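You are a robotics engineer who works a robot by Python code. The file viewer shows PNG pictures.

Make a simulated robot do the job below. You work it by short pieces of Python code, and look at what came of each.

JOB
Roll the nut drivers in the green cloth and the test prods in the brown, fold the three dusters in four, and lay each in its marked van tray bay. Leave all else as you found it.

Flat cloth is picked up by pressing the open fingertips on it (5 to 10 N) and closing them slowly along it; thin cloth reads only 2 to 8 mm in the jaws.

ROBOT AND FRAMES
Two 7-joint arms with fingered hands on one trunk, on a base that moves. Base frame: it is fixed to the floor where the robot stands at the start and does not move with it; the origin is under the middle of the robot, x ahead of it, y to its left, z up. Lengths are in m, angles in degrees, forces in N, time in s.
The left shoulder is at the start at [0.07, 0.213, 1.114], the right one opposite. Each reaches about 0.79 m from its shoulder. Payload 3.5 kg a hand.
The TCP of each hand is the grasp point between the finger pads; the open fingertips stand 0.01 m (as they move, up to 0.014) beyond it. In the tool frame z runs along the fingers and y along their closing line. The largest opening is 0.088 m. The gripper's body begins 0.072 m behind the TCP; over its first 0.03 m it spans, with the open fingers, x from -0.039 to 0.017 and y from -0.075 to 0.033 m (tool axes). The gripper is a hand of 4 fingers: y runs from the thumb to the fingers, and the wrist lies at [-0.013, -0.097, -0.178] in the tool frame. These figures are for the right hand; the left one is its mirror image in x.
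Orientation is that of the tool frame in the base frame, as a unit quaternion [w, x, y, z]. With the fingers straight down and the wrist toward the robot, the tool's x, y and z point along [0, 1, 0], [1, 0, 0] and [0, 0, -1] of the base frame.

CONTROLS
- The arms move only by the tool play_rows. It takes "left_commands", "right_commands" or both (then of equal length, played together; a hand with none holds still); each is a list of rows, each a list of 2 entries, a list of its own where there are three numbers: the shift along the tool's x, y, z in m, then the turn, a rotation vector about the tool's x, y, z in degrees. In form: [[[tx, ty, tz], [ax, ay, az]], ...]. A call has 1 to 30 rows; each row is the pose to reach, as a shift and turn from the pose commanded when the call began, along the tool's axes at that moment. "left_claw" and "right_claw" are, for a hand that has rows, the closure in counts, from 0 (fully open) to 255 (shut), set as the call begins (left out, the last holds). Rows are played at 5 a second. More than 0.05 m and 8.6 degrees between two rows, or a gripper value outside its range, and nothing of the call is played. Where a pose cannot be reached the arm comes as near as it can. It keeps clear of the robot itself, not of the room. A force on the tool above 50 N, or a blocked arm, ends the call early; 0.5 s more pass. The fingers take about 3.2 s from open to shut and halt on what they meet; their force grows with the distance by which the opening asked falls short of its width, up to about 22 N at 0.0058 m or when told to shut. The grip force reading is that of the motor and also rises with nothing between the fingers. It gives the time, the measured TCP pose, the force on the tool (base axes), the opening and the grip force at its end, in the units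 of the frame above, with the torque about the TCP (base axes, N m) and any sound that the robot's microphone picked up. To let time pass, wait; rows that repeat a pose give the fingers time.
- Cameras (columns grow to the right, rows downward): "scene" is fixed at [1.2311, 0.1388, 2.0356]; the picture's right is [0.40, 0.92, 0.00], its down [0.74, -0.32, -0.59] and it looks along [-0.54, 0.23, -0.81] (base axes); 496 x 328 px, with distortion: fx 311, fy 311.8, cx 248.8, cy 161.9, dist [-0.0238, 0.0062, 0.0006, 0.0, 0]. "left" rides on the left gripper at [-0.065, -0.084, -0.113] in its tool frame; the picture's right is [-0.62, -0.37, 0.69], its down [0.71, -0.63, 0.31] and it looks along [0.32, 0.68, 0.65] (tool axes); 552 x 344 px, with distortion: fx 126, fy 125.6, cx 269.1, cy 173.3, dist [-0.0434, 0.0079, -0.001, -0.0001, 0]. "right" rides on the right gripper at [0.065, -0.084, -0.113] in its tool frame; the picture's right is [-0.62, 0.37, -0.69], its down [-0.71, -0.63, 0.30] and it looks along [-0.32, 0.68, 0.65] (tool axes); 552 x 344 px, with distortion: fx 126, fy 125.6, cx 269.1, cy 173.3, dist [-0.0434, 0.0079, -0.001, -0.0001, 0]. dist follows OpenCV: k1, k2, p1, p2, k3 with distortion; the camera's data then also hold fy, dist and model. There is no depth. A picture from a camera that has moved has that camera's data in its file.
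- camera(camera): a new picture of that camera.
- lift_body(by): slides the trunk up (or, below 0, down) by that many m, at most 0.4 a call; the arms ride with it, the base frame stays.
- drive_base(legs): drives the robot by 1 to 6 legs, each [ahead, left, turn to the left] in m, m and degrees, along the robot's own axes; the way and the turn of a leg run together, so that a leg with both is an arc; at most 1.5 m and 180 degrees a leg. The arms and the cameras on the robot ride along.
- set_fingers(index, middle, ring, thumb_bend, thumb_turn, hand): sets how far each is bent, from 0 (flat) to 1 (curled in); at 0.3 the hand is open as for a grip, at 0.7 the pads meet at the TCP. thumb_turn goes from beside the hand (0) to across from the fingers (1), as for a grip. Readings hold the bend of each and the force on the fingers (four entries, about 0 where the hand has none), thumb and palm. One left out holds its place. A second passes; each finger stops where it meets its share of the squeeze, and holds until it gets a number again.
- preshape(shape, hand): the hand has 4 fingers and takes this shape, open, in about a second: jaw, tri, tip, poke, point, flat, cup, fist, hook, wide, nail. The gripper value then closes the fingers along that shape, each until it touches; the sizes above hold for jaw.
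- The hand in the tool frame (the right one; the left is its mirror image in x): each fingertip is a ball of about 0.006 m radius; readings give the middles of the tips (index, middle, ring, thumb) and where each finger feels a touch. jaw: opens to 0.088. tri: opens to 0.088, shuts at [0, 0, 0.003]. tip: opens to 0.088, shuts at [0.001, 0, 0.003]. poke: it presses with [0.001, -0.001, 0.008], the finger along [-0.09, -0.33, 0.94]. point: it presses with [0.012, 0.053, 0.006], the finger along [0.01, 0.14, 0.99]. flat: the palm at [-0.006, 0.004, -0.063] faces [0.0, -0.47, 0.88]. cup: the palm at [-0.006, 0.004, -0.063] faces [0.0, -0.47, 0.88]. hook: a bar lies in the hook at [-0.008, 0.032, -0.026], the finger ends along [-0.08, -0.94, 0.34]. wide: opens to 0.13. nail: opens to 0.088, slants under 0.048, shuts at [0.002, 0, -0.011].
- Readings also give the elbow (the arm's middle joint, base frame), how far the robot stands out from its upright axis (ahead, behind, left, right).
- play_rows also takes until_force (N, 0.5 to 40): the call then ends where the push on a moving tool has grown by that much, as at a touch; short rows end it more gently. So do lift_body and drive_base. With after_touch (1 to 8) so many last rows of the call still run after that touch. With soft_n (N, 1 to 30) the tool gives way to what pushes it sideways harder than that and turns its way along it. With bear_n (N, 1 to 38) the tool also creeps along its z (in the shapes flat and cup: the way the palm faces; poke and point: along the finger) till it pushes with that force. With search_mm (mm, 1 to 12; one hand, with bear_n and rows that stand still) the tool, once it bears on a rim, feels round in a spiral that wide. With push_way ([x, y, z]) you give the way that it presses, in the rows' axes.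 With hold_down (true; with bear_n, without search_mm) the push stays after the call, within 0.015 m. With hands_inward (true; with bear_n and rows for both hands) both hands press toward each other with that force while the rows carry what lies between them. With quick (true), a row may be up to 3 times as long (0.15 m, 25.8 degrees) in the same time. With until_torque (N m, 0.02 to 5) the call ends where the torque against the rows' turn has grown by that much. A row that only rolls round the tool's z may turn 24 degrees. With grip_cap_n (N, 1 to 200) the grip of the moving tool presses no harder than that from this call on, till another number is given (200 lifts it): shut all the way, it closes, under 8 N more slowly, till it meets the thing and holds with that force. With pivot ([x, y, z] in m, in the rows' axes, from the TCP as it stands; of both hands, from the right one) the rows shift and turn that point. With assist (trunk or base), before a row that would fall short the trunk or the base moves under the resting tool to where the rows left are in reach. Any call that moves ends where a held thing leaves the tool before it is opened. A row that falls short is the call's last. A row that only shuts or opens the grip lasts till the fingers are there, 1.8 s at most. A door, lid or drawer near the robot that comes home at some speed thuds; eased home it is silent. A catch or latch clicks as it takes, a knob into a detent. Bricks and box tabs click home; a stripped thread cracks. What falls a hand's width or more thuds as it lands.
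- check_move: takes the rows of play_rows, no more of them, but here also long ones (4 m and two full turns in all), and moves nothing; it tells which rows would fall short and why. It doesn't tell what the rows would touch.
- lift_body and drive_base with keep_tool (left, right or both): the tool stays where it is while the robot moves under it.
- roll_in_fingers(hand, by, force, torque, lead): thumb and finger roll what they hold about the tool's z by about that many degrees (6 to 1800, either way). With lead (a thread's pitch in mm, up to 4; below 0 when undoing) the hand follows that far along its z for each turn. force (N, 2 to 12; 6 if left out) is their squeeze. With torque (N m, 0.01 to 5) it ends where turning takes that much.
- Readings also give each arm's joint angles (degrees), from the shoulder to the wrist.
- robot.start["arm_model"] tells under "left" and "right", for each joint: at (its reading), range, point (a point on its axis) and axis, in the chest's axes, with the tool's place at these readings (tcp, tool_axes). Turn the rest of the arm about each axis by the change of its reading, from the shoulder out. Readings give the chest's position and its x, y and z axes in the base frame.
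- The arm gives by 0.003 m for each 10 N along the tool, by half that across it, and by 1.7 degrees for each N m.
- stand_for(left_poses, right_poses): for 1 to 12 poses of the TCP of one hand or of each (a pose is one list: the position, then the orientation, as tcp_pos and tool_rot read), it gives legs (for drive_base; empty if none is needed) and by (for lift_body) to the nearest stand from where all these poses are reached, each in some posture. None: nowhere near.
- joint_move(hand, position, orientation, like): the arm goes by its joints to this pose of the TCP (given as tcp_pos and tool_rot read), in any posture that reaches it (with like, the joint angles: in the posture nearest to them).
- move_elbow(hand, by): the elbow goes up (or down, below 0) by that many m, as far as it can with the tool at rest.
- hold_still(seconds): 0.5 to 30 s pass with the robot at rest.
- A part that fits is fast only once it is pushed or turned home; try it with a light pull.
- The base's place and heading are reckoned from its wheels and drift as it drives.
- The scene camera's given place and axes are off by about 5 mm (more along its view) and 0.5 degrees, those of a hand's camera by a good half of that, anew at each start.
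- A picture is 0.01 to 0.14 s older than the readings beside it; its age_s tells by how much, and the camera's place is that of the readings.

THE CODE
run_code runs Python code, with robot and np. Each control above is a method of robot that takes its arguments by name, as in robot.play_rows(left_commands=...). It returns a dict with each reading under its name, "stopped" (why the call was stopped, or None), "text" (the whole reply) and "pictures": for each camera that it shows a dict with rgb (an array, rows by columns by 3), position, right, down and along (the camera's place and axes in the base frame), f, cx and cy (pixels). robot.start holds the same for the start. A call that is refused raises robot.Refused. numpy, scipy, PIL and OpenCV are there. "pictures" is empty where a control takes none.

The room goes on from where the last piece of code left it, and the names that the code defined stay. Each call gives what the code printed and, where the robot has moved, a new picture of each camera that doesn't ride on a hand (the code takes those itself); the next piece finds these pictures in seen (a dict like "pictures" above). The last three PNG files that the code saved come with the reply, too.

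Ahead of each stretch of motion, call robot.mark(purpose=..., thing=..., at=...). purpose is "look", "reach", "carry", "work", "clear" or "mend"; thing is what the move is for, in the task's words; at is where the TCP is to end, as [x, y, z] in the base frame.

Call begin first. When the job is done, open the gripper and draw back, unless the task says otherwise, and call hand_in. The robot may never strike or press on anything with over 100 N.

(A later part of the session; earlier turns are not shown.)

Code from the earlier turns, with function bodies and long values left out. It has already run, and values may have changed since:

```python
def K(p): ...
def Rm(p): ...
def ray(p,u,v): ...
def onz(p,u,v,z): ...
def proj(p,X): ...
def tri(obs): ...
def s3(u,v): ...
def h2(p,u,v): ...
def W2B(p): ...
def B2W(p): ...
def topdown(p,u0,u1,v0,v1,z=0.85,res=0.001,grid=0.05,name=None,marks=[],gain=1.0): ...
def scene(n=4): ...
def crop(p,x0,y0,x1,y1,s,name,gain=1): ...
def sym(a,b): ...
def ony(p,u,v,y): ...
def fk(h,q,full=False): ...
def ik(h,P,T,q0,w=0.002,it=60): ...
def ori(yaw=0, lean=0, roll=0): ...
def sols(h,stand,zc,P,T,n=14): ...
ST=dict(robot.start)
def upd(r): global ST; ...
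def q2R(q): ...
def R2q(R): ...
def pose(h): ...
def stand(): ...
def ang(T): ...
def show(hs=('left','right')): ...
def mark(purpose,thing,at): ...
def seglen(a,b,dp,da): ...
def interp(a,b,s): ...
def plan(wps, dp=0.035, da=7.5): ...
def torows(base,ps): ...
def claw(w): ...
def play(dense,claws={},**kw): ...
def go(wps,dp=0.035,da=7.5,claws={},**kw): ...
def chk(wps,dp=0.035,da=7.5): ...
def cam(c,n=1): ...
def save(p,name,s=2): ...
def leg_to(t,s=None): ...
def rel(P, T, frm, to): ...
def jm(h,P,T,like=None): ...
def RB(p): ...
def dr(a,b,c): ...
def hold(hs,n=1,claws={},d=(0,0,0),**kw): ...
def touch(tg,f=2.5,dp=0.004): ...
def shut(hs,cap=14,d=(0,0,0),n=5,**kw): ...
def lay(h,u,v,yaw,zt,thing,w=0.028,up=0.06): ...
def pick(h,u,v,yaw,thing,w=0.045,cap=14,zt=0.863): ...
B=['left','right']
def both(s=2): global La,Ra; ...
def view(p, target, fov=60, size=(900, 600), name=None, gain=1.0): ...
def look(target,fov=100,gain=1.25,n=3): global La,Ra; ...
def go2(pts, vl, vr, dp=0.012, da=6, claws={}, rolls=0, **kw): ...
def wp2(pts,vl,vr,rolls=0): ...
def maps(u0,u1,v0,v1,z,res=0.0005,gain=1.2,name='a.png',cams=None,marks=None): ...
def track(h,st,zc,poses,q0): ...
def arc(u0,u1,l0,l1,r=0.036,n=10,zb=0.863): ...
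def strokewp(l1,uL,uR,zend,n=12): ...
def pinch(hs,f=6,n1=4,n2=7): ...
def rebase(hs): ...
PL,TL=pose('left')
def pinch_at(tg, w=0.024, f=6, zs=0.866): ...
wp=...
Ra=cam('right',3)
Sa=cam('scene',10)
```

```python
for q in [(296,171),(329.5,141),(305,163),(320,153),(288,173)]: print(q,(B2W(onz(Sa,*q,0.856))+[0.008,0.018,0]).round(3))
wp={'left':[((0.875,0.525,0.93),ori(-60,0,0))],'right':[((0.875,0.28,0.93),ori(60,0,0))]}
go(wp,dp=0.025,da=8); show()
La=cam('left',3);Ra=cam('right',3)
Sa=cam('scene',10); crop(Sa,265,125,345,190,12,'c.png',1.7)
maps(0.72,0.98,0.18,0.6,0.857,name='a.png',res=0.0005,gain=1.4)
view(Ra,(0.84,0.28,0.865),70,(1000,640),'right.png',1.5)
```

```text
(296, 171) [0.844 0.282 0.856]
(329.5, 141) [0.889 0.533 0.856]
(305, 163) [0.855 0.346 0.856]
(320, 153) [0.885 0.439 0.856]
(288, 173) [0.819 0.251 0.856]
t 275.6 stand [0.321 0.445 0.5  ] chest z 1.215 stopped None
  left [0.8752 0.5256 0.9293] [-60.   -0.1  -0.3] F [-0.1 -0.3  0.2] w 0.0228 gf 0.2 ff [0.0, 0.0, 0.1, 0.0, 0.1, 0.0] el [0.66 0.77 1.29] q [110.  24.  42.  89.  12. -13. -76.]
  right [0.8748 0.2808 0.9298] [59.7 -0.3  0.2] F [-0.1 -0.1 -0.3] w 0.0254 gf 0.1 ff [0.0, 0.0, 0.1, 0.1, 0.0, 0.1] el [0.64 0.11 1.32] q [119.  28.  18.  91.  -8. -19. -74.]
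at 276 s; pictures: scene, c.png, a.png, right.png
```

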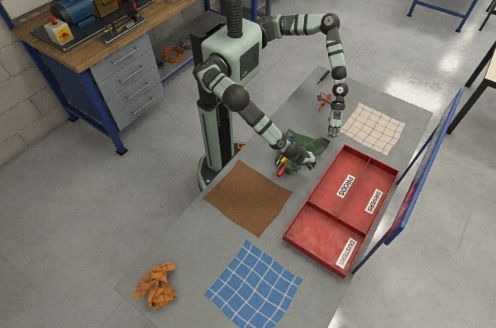

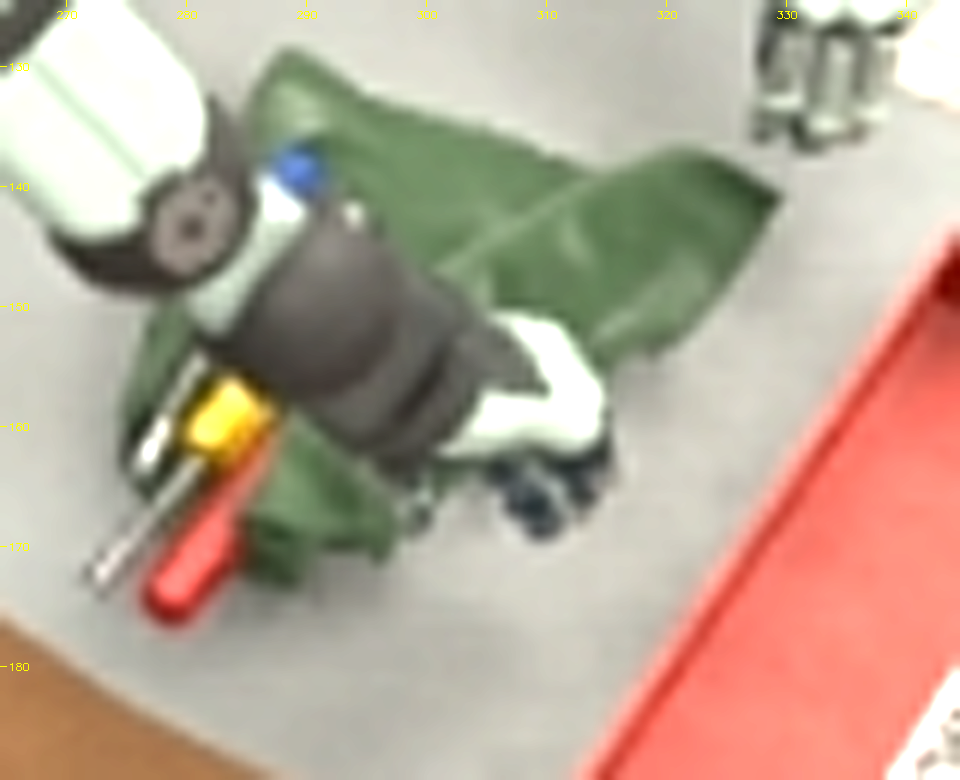

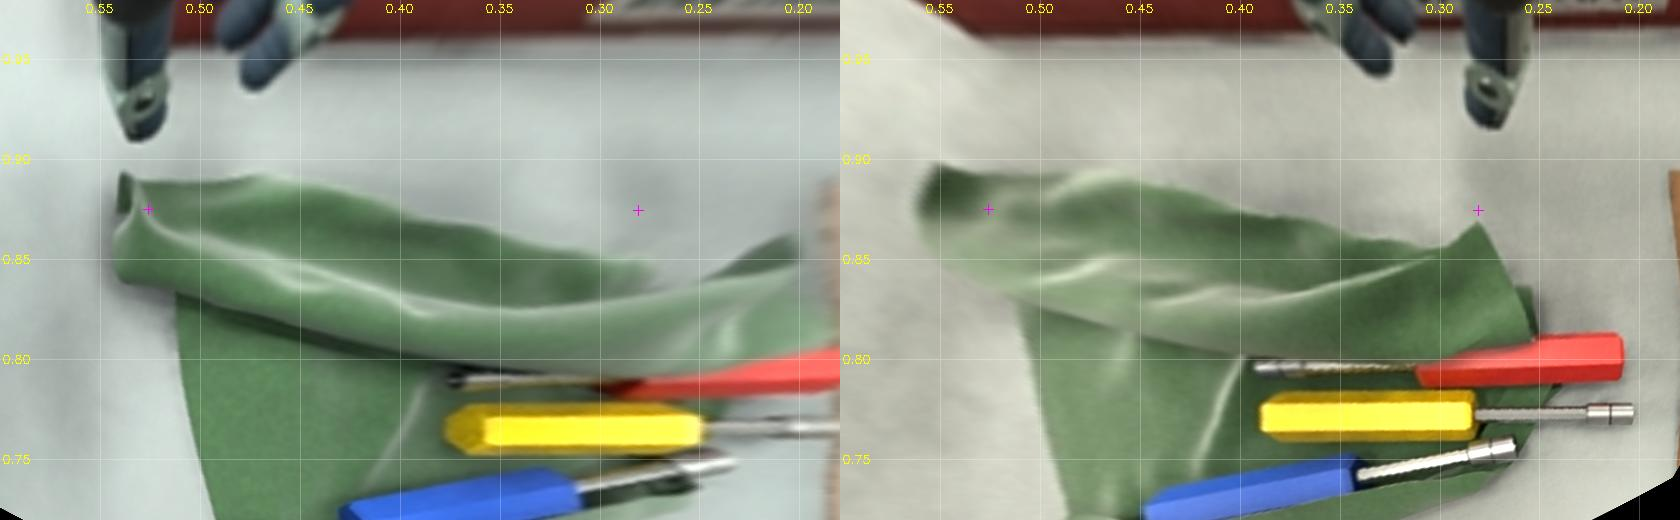

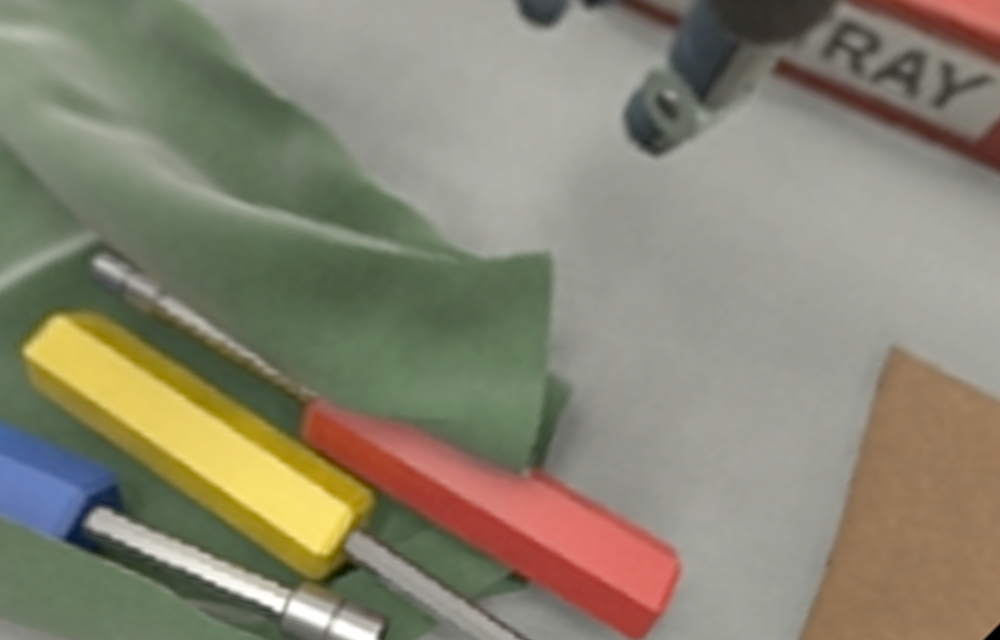

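```python
TL=ori(-85,0,0);TR=ori(78,0,0)
go({'left':[((0.884,0.513,0.895),TL),((0.883,0.513,0.876),TL),((0.881,0.513,0.866),TL)],'right':[((0.875,0.30,0.895),TR),((0.862,0.304,0.874),TR),((0.846,0.306,0.866),TR)]},dp=[0.015,0.012,0.008],da=8)
pinch(B); show()
go({'left':[((0.875,0.513,0.89),TL),((0.865,0.51,0.93),TL)],'right':[((0.848,0.31,0.89),TR),((0.855,0.312,0.93),TR)]},dp=0.012); show()
Sa=cam('scene',5); crop(Sa,255,115,345,195,11,'c.png',1.5)
La=cam('left',3);Ra=cam('right',3)
maps(0.65,1.0,0.18,0.6,0.90,name='a.png',res=0.0005,gain=1.4)
```

```text
t 283.1 stand [0.321 0.445 0.5  ] chest z 1.215 stopped None
  left [0.8812 0.5118 0.8623] [-85.   -0.1   0.4] F [-0.1 -1.3  7. ] w 0.0 gf 19.9 ff [0.0, 0.1, 0.1, 0.0, 0.1, 0.1] el [0.68 0.72 1.23] q [ 97.  14.  36.  66.   1. -34. -94.]
  right [0.8468 0.3064 0.8626] [78.4 -0.4 -0.5] F [1.3 1.1 6.2] w 0.0 gf 20.2 ff [0.0, 0.0, 0.0, 0.0, 0.0, 0.1] el [0.67 0.14 1.27] q [107.  22.  16.  83. -17. -25. -87.]
t 285.1 stand [0.321 0.445 0.5  ] chest z 1.2149 stopped None
  left [0.8644 0.5108 0.9266] [-84.9   0.4  -0.4] F [ 0.3  0.1 -0.1] w 0.0 gf 20.4 ff [0.0, 0.0, 0.0, 0.0, 0.0, 0.0] el [0.67 0.74 1.28] q [108.  17.  36.  78.   3. -34. -90.]
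  right [0.8547 0.3117 0.9268] [77.9  0.5  0.3] F [ 0.2 -0.3 -0.1] w 0.0 gf 19.5 ff [0.1, 0.0, 0.0, 0.1, 0.0, 0.1] el [0.65 0.14 1.32] q [117.  22.  16.  88. -14. -29. -82.]
at 285 s; pictures: scene, c.png, a.png
```

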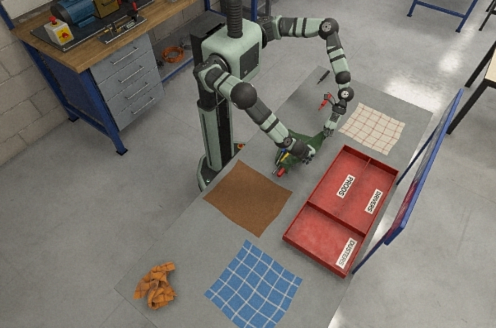

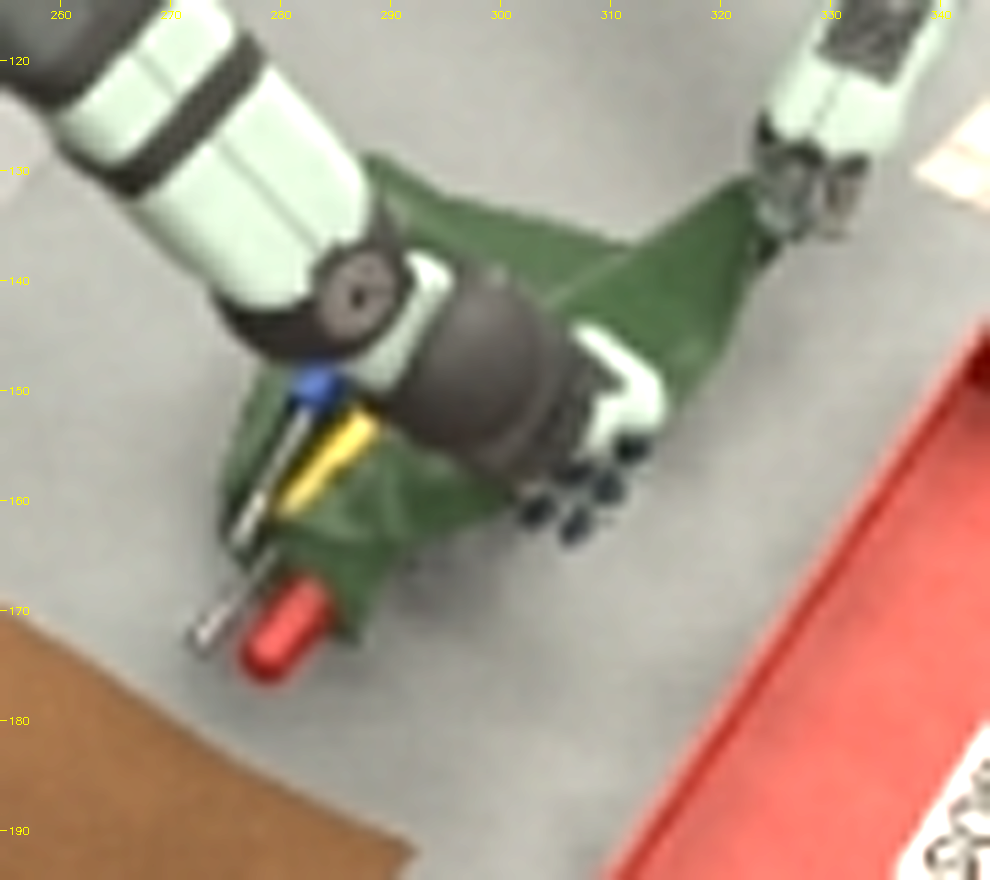

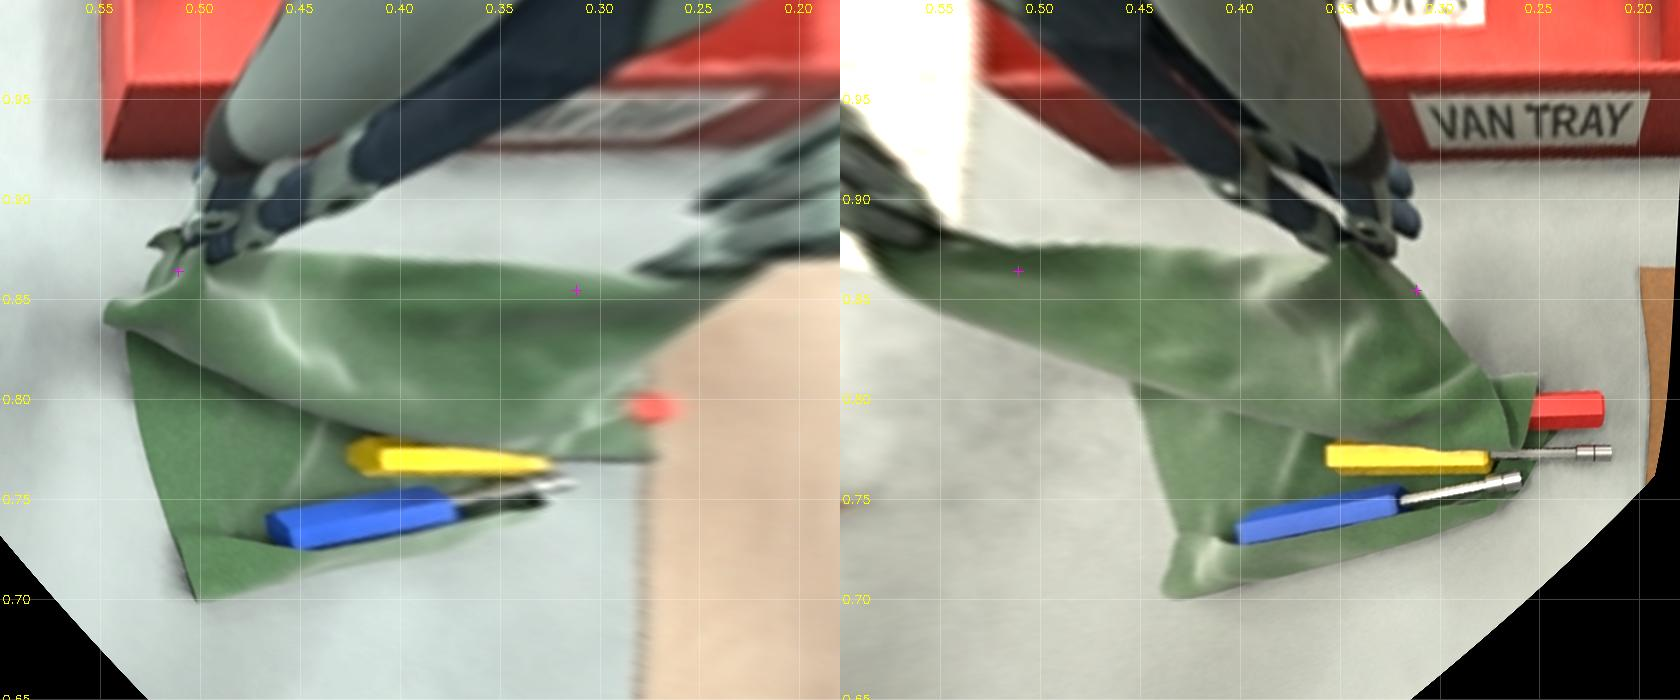

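```python
upd(robot.lift_body(by=0.055))
wp={'left':[((0.835,0.49,1.08),ori(-80,-15,0)),((0.82,0.485,1.16),ori(-75,-25,0))],'right':[((0.84,0.292,1.07),ori(76,-15,0)),((0.835,0.29,1.135),ori(75,-25,0))]}
print(chk(wp))
go(wp,dp=0.014); show()
Sa=cam('scene',5); crop(Sa,245,85,345,195,9,'c.png',1.5)
La=cam('left',3);Ra=cam('right',3)
maps(0.6,0.95,0.12,0.6,0.862,name='a.png',res=0.0006,gain=1.3)
```

```text
every row is in reach
left fingertips at the last pose, as now bent (base frame): [[0.445, 0.834, 1.158], [0.456, 0.841, 1.158], [0.462, 0.858, 1.16], [0.446, 0.844, 1.156]]
right fingertips at the last pose, as now bent (base frame): [[0.552, 0.691, 1.138], [0.571, 0.677, 1.133], [0.584, 0.687, 1.136], [0.56, 0.684, 1.137]]
t 290.8 stand [0.321 0.445 0.5  ] chest z 1.2699 stopped None
  left [0.8184 0.4854 1.1609] [-75.2 -25.1   0.2] F [-0.1 -0.1  0.2] w 0.0 gf 20.3 ff [0.0, 0.1, 0.0, 0.1, 0.0, 0.0] el [0.59 0.84 1.39] q [124.  41.  48. 107.  -1. -22. -80.]
  right [0.8334 0.2913 1.1364] [ 75.  -24.7   0.1] F [-0.2 -1.1 -1.4] w 0.0 gf 20.3 ff [0.1, 0.0, 0.0, 0.1, 0.0, 0.0] el [0.57 0.04 1.4 ] q [135.  44.  16. 100. -25. -37. -80.]
at 292 s; pictures: scene, c.png, a.png
```

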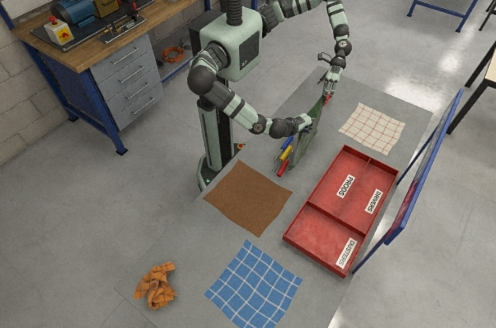

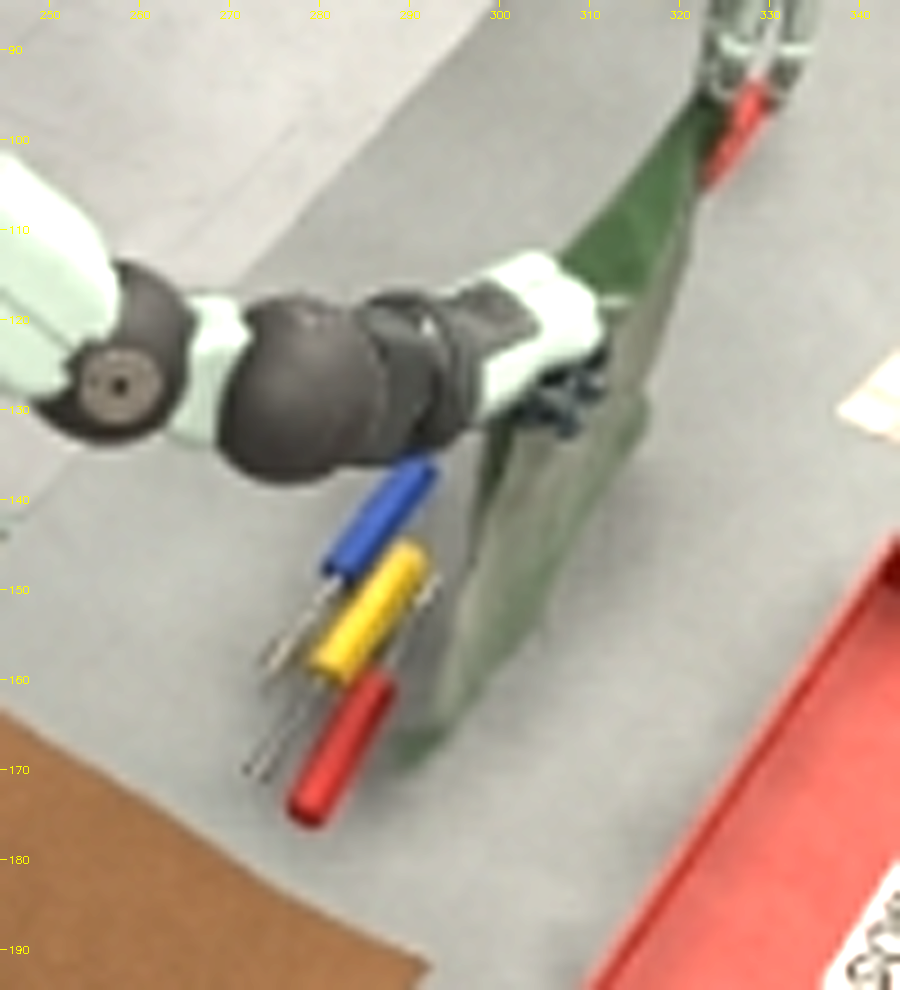

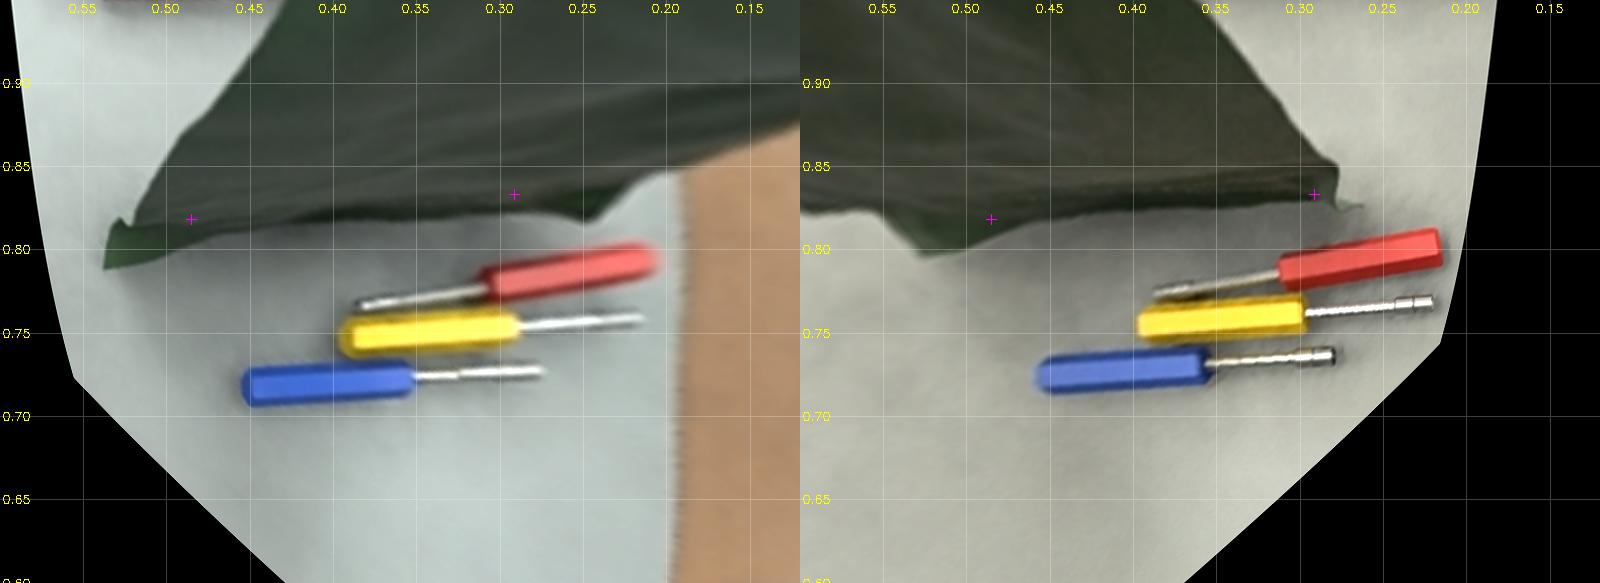

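```python
TL=ori(-75,-25,0);TR=ori(75,-25,0)
wp={'left':[((0.85,0.53,1.225),TL)],'right':[((0.85,0.335,1.225),TR)]}
print(chk(wp))
G2=(0.19,0.54,0)
track('left',G2,1.27,[((u,0.705,z),TL) for u,z in [(0.72,1.225),(0.60,1.2),(0.62,1.15),(0.87,0.87)]],ST['left_joint angles'])
track('right',G2,1.27,[((u,0.51,z),TR) for u,z in [(0.72,1.225),(0.60,1.2),(0.62,1.15),(0.87,0.87)]],ST['right_joint angles'])
```

```text
every row is in reach
left fingertips at the last pose, as now bent (base frame): [[0.449, 0.889, 1.222], [0.459, 0.895, 1.222], [0.466, 0.913, 1.224], [0.45, 0.899, 1.22]]
right fingertips at the last pose, as now bent (base frame): [[0.544, 0.735, 1.227], [0.563, 0.723, 1.222], [0.576, 0.733, 1.225], [0.552, 0.732, 1.227]]
[0.72  0.705 1.225] [-75. -25.   0.] err 0.000 0.0 [133.  52.  42.  91.   3. -49. -83.] el [0.42 0.97 1.39] j5 [0.44 0.36 0.09]
[0.6   0.705 1.2  ] [-75. -25.   0.] err 0.000 0.0 [150.  73.  38. 122.  21. -37. -91.] el [0.33 1.03 1.35] j5 [0.33 0.36 0.08]
[0.62  0.705 1.15 ] [-75. -25.   0.] err 0.000 0.0 [140.  70.  36. 118.  14. -34. -96.] el [0.35 1.02 1.35] j5 [0.35 0.36 0.03]
[0.87  0.705 0.87 ] [-75. -25.   0.] err 0.015 15.0 [  65.   14.   72.   11.    0.  -53. -114.] el [0.52 0.79 1.14] j5 [ 0.53  0.29 -0.23]
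[0.72  0.51  1.225] [ 75. -25.  -0.] err 0.000 0.0 [136.  28.  32.  95. -20. -30. -62.] el [0.46 0.2  1.44] j5 [ 0.45 -0.24  0.09]
[0.6  0.51 1.2 ] [ 75. -25.  -0.] err 0.000 0.0 [150.  37.  26. 126. -16. -14. -69.] el [0.4  0.16 1.47] j5 [ 0.35 -0.25  0.08]
[0.62 0.51 1.15] [ 75. -25.  -0.] err 0.000 0.0 [140.  35.  25. 123. -19. -11. -75.] el [0.44 0.17 1.44] j5 [ 0.37 -0.25  0.03]
[0.87 0.51 0.87] [ 75. -25.  -0.] err 0.015 13.0 [  65.    1.   71.   11.   -0.  -43. -110.] el [0.52 0.35 1.14] j5 [ 0.53 -0.18 -0.23]
at 292 s; pictures: scene
```

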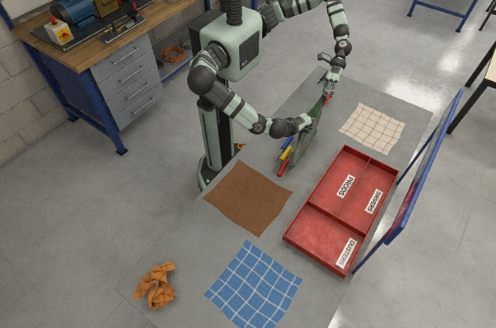

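```python
G2=(0.26,0.54,0)
track('left',G2,1.27,[((0.6,0.705,1.2),TL),((0.75,0.705,1.05),ori(-65,-15,0)),((0.87,0.705,0.87),ori(-55,-5,0))],ST['left_joint angles'])
track('right',G2,1.27,[((0.6,0.51,1.2),TR),((0.75,0.51,1.05),ori(65,-15,0)),((0.87,0.51,0.87),ori(55,-5,0))],ST['right_joint angles'])
mark('mend','green cloth',(0.60,0.705,1.2))
go(wp,dp=0.02)
upd(robot.drive_base(legs=[leg_to(G2)]))
show()
wp={'left':[((0.60,0.705,1.215),TL)],'right':[((0.60,0.508,1.215),TR)]}
print(chk(wp))
go(wp,dp=0.018); show()
Sa=cam('scene',5); crop(Sa,235,40,365,195,6,'c.png',1.4)
La=cam('left',3);Ra=cam('right',3)
maps(0.45,0.95,0.3,0.9,0.857,name='a.png',res=0.0007,gain=1.3)
```

```text
[0.6   0.705 1.2  ] [-75. -25.   0.] err 0.000 0.0 [139.  90.  63. 136.  39. -35. -89.] el [0.36 1.05 1.28] j5 [0.26 0.37 0.08]
[0.75  0.705 1.05 ] [-65. -15.   0.] err 0.000 0.0 [ 110.   61.   56.  108.   20.  -18. -100.] el [0.49 1.   1.31] j5 [ 0.4   0.33 -0.03]
[0.87  0.705 0.87 ] [-55.  -5.  -0.] err 0.000 0.0 [ 81.  30.  57.  58.  11. -23. -98.] el [0.59 0.88 1.21] j5 [ 0.51  0.28 -0.18]
[0.6  0.51 1.2 ] [ 75. -25.  -0.] err 0.000 0.0 [160.  39.  21. 142. -16.  -7. -69.] el [0.43 0.15 1.48] j5 [ 0.29 -0.25  0.08]
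[0.75 0.51 1.05] [ 65. -15.   0.] err 0.000 0.0 [125.  22.  24. 110. -17.  -1. -70.] el [0.57 0.23 1.41] j5 [ 0.42 -0.21 -0.03]
[0.87 0.51 0.87] [55. -5.  0.] err 0.000 0.0 [ 89.   5.  28.  56. -10. -13. -62.] el [0.62 0.31 1.24] j5 [ 0.51 -0.16 -0.18]
t 296.1 stand [0.258 0.545 0.4  ] chest z 1.2692 stopped None
  left [0.7883 0.6229 1.2243] [-75.6 -25.3   0.1] F [ 0.  -0.1  0.4] w 0.0 gf 19.7 ff [0.1, 0.0, 0.1, 0.0, 0.1, 0.0] el [0.52 0.95 1.4 ] q [130.  43.  48.  96.   1. -36. -76.]
  right [0.7867 0.4266 1.225 ] [ 74.6 -24.9  -0.2] F [-0.3 -0.4 -1.4] w 0.0 gf 19.6 ff [0.0, 0.1, 0.0, 0.1, 0.0, 0.0] el [0.5  0.15 1.43] q [141.  40.  25.  96. -20. -40. -68.]
every row is in reach
left fingertips at the last pose, as now bent (base frame): [[0.145, 0.908, 1.213], [0.155, 0.914, 1.213], [0.162, 0.931, 1.215], [0.146, 0.917, 1.211]]
right fingertips at the last pose, as now bent (base frame): [[0.24, 0.753, 1.216], [0.26, 0.74, 1.212], [0.272, 0.75, 1.214], [0.249, 0.749, 1.217]]
t 300.1 stand [0.258 0.545 0.4  ] chest z 1.2684 stopped None
  left [0.6    0.7044 1.2162] [-75.2 -25.   -0.1] F [-0.1  0.1  0.1] w 0.0 gf 19.8 ff [0.0, 0.0, 0.1, 0.0, 0.0, 0.1] el [0.36 1.05 1.3 ] q [155.  87.  50. 136.  37. -35. -84.]
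  right [0.6003 0.5068 1.2149] [ 75.1 -24.9  -0.1] F [-0.1 -0.5 -1.3] w 0.0 gf 19.8 ff [0.1, 0.1, 0.1, 0.0, 0.1, 0.0] el [0.41 0.14 1.48] q [165.  43.  20. 142. -13. -11. -67.]
at 302 s; pictures: scene, c.png, a.png
```

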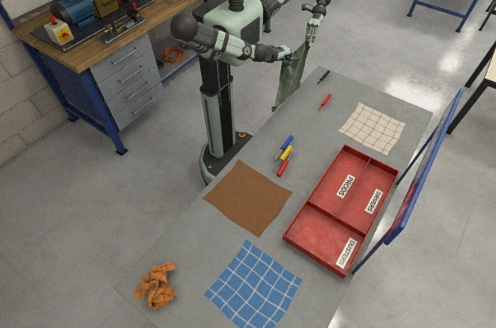

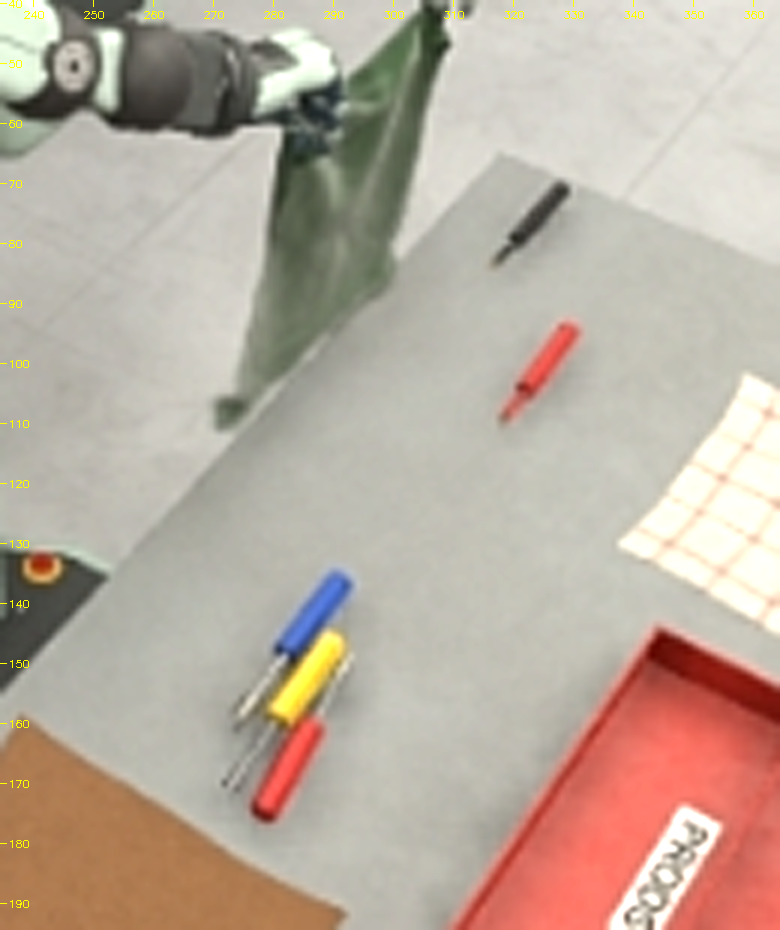

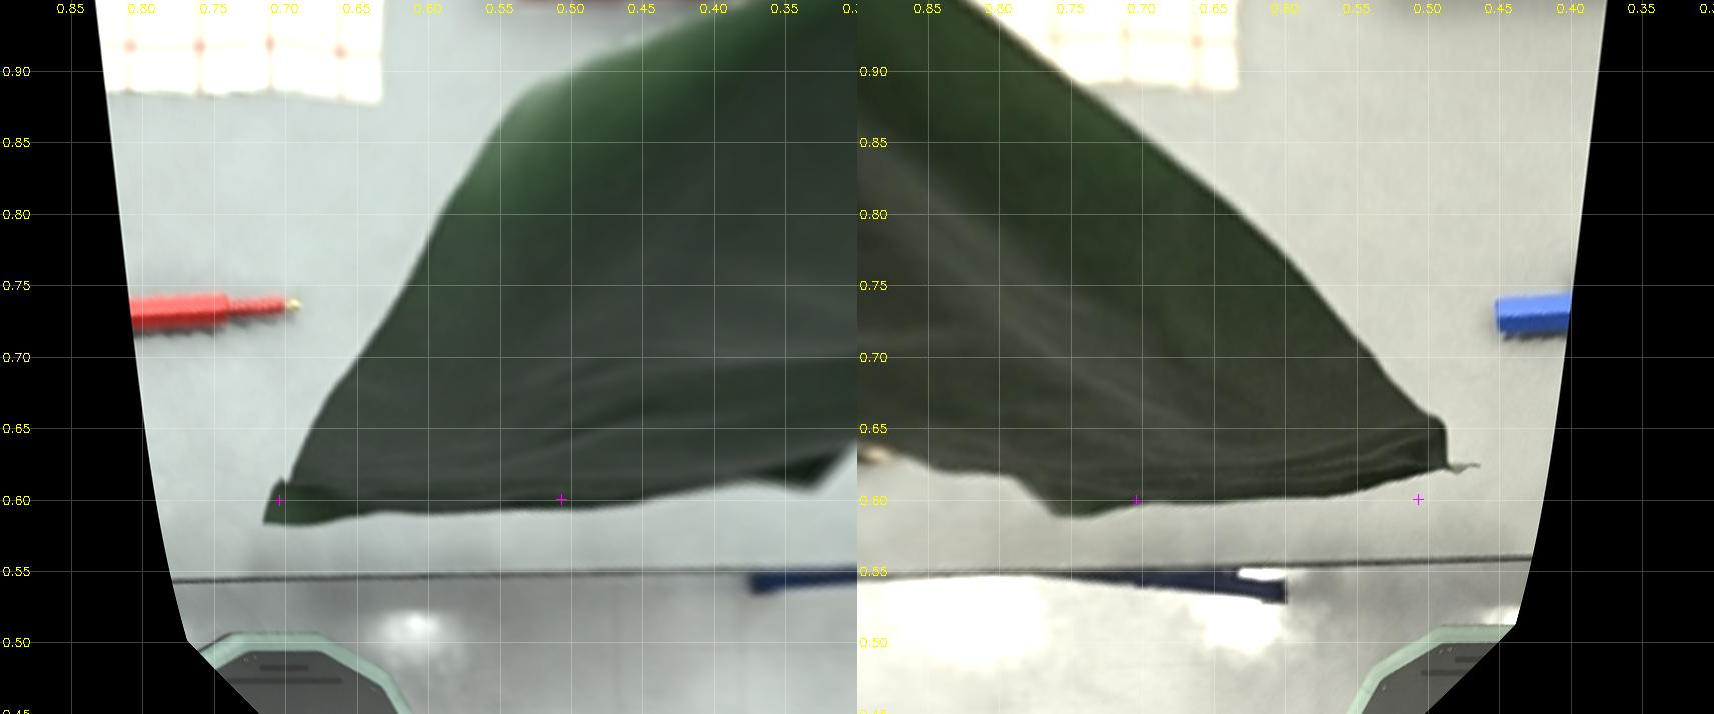

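```python
Sa=cam('scene',12); crop(Sa,258,70,312,120,18,'c.png',1.7)
def pix_from_map(p,u,v,z): return (p,*proj(p,W2B((u,v,z)))[0])
X,e=tri([pix_from_map(La,0.583,0.715,0.857),pix_from_map(Ra,0.588,0.76,0.857)]); print(B2W(X),e)
X,e=tri([pix_from_map(La,0.607,0.33,0.857),pix_from_map(Ra,0.623,0.465,0.857)]); print(B2W(X),e)
view(La,(0.6,0.62,0.93),50,(1000,640),'left.png',2.0);view(Ra,(0.6,0.56,0.93),50,(1000,640),'right.png',2.0)
```

```text
[0.57750103 0.72411503 0.8995937 ] [array([-1.5,  0.1]), array([-0.7, -0.3])]
[0.58709674 0.44943332 0.96546908] [array([-1.8,  0.7]), array([-4.9,  0. ])]
at 302 s; pictures: c.png, left.png, right.png
```

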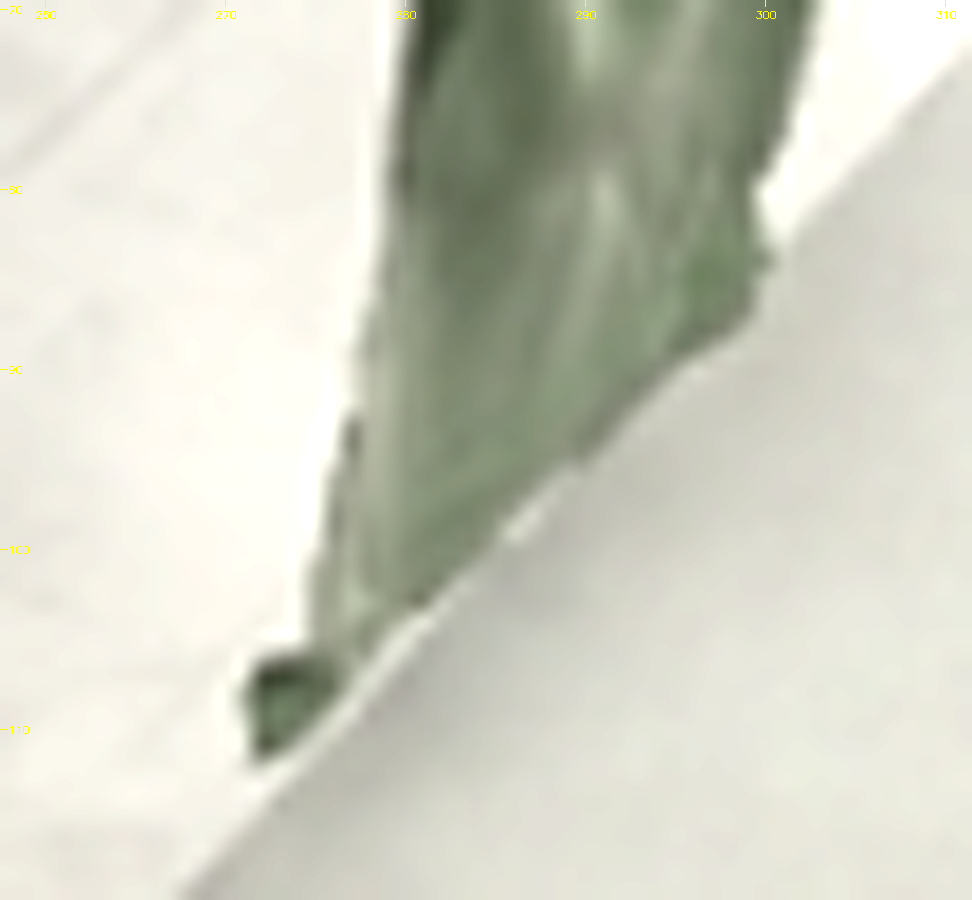

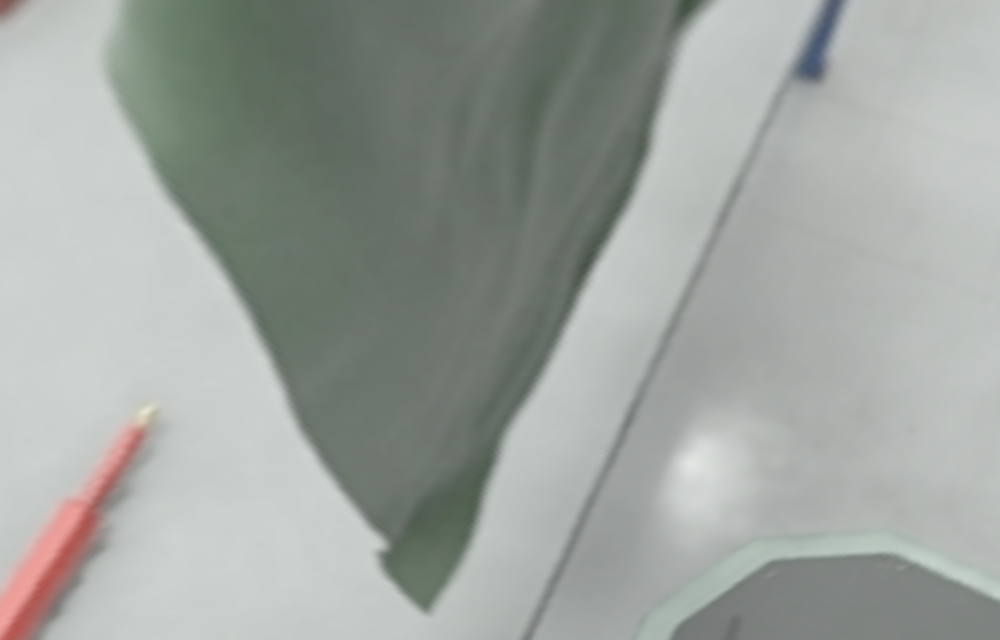

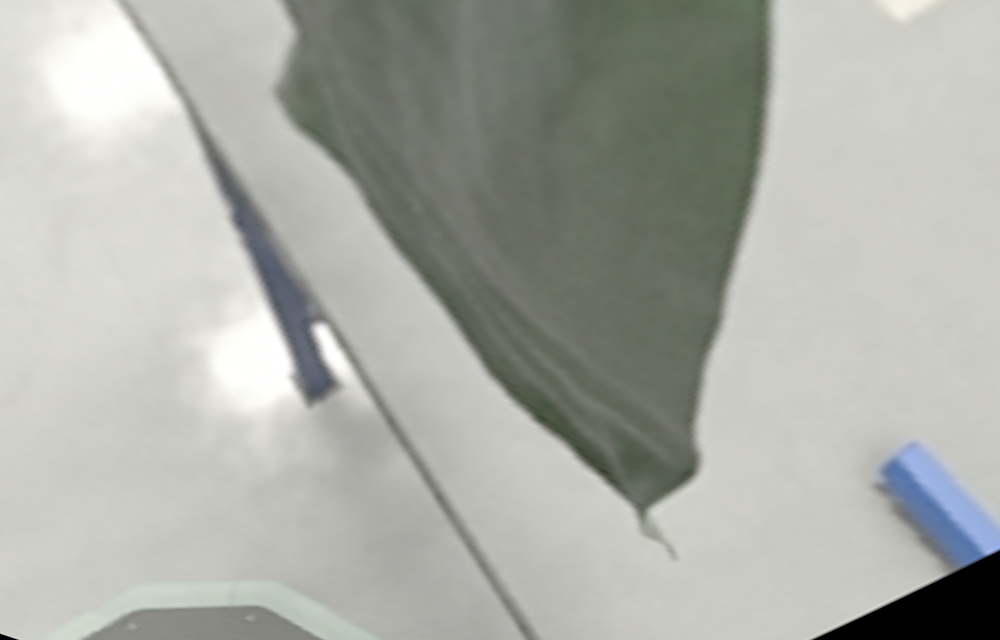

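```python
def two(pts,vl,vr):
    # pts: (u,z,yaw,lean) with hands turned inward by yaw
    return {'left':[((u,vl,z),ori(-y,l,0)) for u,z,y,l in pts],'right':[((u,vr,z),ori(y,l,0)) for u,z,y,l in pts]}
wp=two([(0.60,1.17,75,-25),(0.645,1.135,73,-22),(0.76,1.03,66,-15),(0.84,0.93,60,-8),(0.868,0.88,57,-5)],0.705,0.506)
print(chk(wp))
go(wp,dp=0.018); show()
Sa=cam('scene',5); crop(Sa,265,70,375,170,9,'c.png',1.4)
La=cam('left',3);Ra=cam('right',3)
maps(0.53,0.95,0.4,0.8,0.855,name='a.png',res=0.00055,gain=1.3)
topdown(Sa,0.5,0.95,0.15,0.9,z=0.853,res=0.0007,name='b.png');
```

```text
every row is in reach
left fingertips at the last pose, as now bent (base frame): [[0.374, 1.05, 0.877], [0.382, 1.058, 0.876], [0.384, 1.076, 0.879], [0.373, 1.059, 0.877]]
right fingertips at the last pose, as now bent (base frame): [[0.472, 0.894, 0.878], [0.486, 0.876, 0.879], [0.502, 0.882, 0.88], [0.479, 0.889, 0.88]]
t 309.1 stand [0.258 0.545 0.4  ] chest z 1.2697 stopped None
  left [0.8682 0.7057 0.8791] [-56.8  -5.    0.1] F [ 0.1 -0.1  0.3] w 0.0 gf 19.5 ff [0.0, 0.1, 0.0, 0.0, 0.0, 0.0] el [0.6  0.88 1.24] q [ 88.  28.  44.  62.   1. -22. -88.]
  right [0.8685 0.5065 0.8797] [56.9 -5.2 -0. ] F [-0.2 -0.2 -0.5] w 0.0 gf 19.5 ff [0.0, 0.0, 0.0, 0.1, 0.1, 0.0] el [0.62 0.31 1.25] q [ 92.   8.  26.  61. -12. -13. -63.]
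at 309 s; pictures: scene, c.png, a.png, b.png
```

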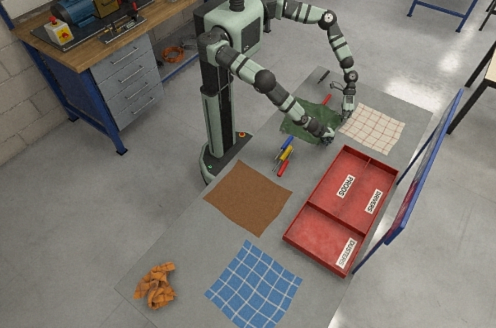

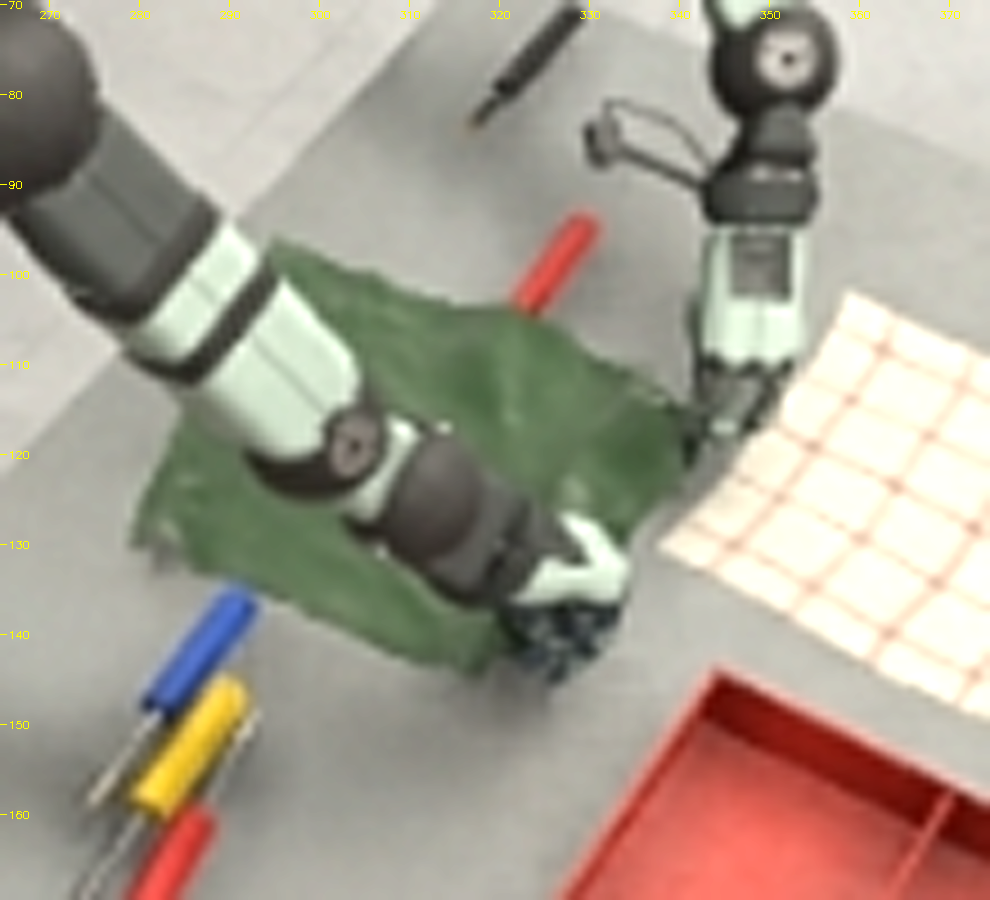

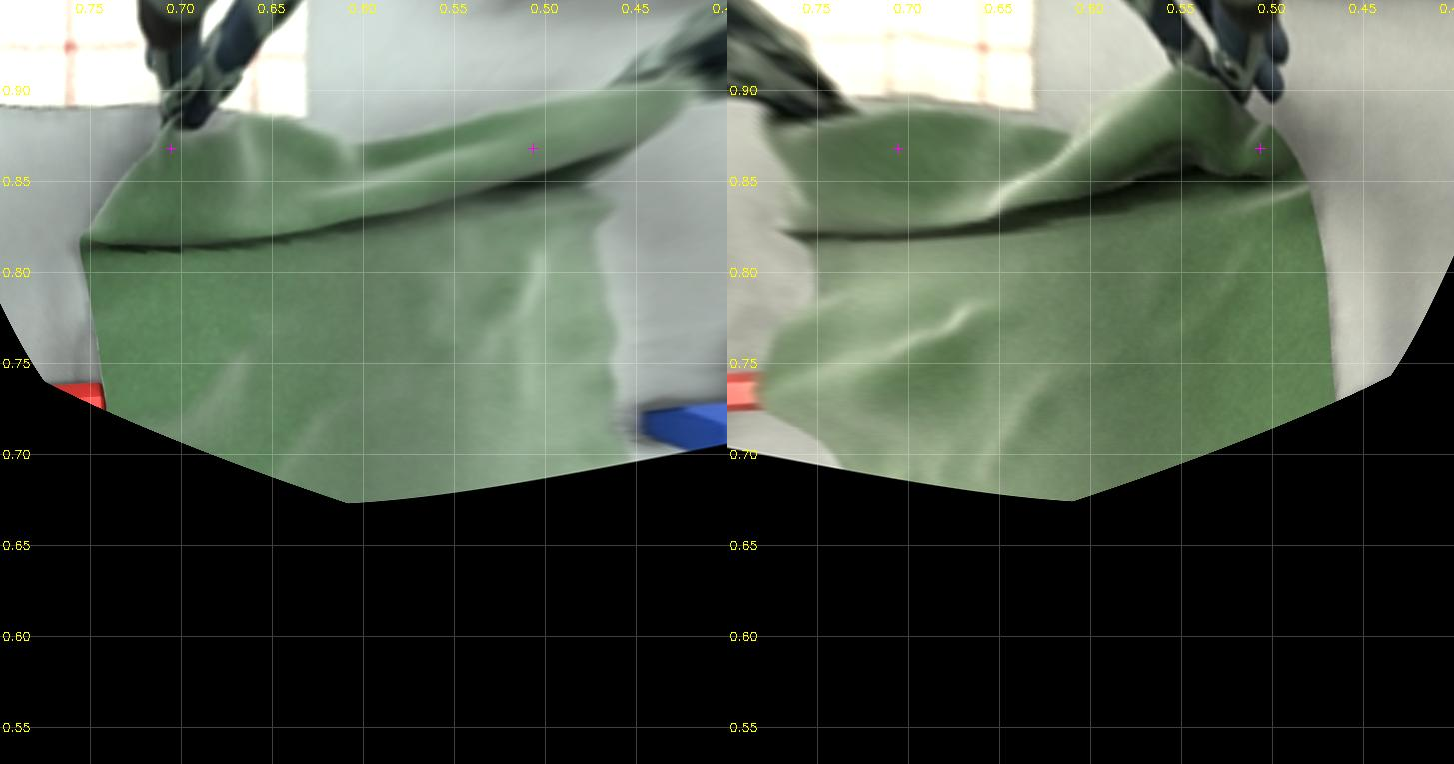

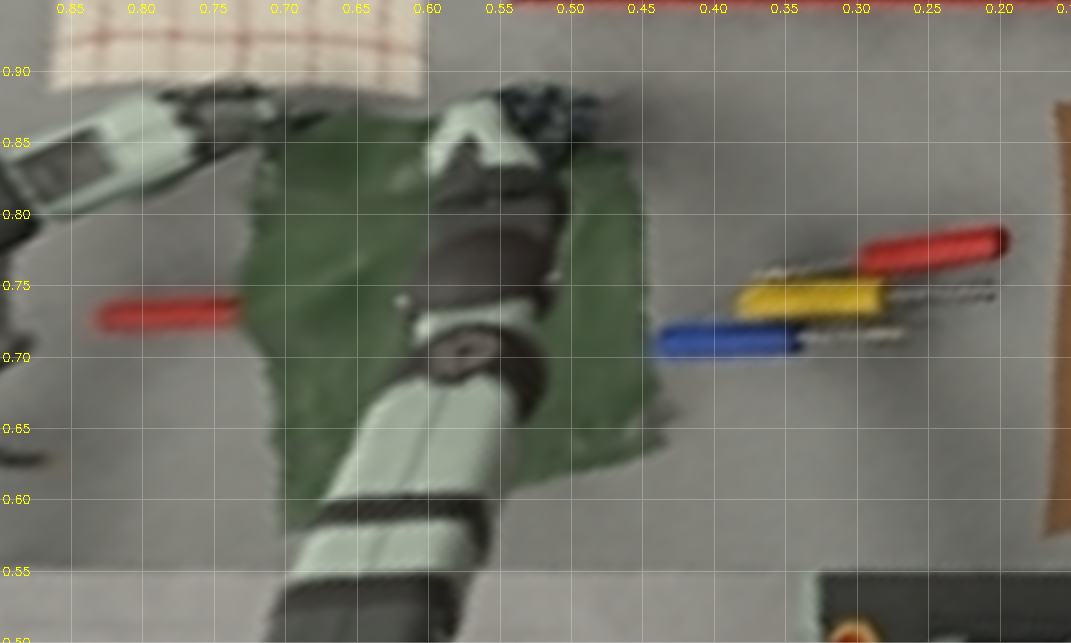

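```python
go({'left':[((0.872,0.706,0.868),ori(-57,-3,0))],'right':[((0.905,0.507,0.87),ori(55,-3,0))]},dp=0.008)
hold(B,3,{h:claw(0.024) for h in B})
go({'left':[((0.872,0.708,0.90),ori(-55,-3,0)),((0.68,0.70,0.95),ori(-5,0,0))],'right':[((0.90,0.505,0.905),ori(52,-3,0)),((0.71,0.47,0.95),ori(5,0,0))]},dp=[0.015,0.03],da=8); show()
Sa=cam('scene',5); crop(Sa,265,70,375,170,9,'c.png',1.4)
La=cam('left',3);Ra=cam('right',3)
maps(0.53,0.95,0.38,0.8,0.856,name='a.png',res=0.00055,gain=1.3)
view(Ra,(0.65,0.48,0.86),60,(1000,640),'right.png',1.5)
```

```text
t 315.6 stand [0.258 0.545 0.4  ] chest z 1.268 stopped None
  left [0.6791 0.701  0.9509] [-5.1  0.4  0. ] F [0.2 0.1 0.3] w 0.0251 gf 0.1 ff [0.0, 0.0, 0.0, 0.0, 0.0, 0.0] el [0.57 0.91 1.32] q [107.  36.  48. 131.  51.  45. -10.]
  right [0.7098 0.4698 0.952 ] [5.1 0.3 0.3] F [-0.2 -0.3 -0.3] w 0.0234 gf 0.1 ff [0.1, 0.1, 0.1, 0.0, 0.0, 0.0] el [0.6  0.31 1.37] q [115.   9.  41. 121.  44.  35.   8.]
at 316 s; pictures: scene, c.png, a.png, right.png
```

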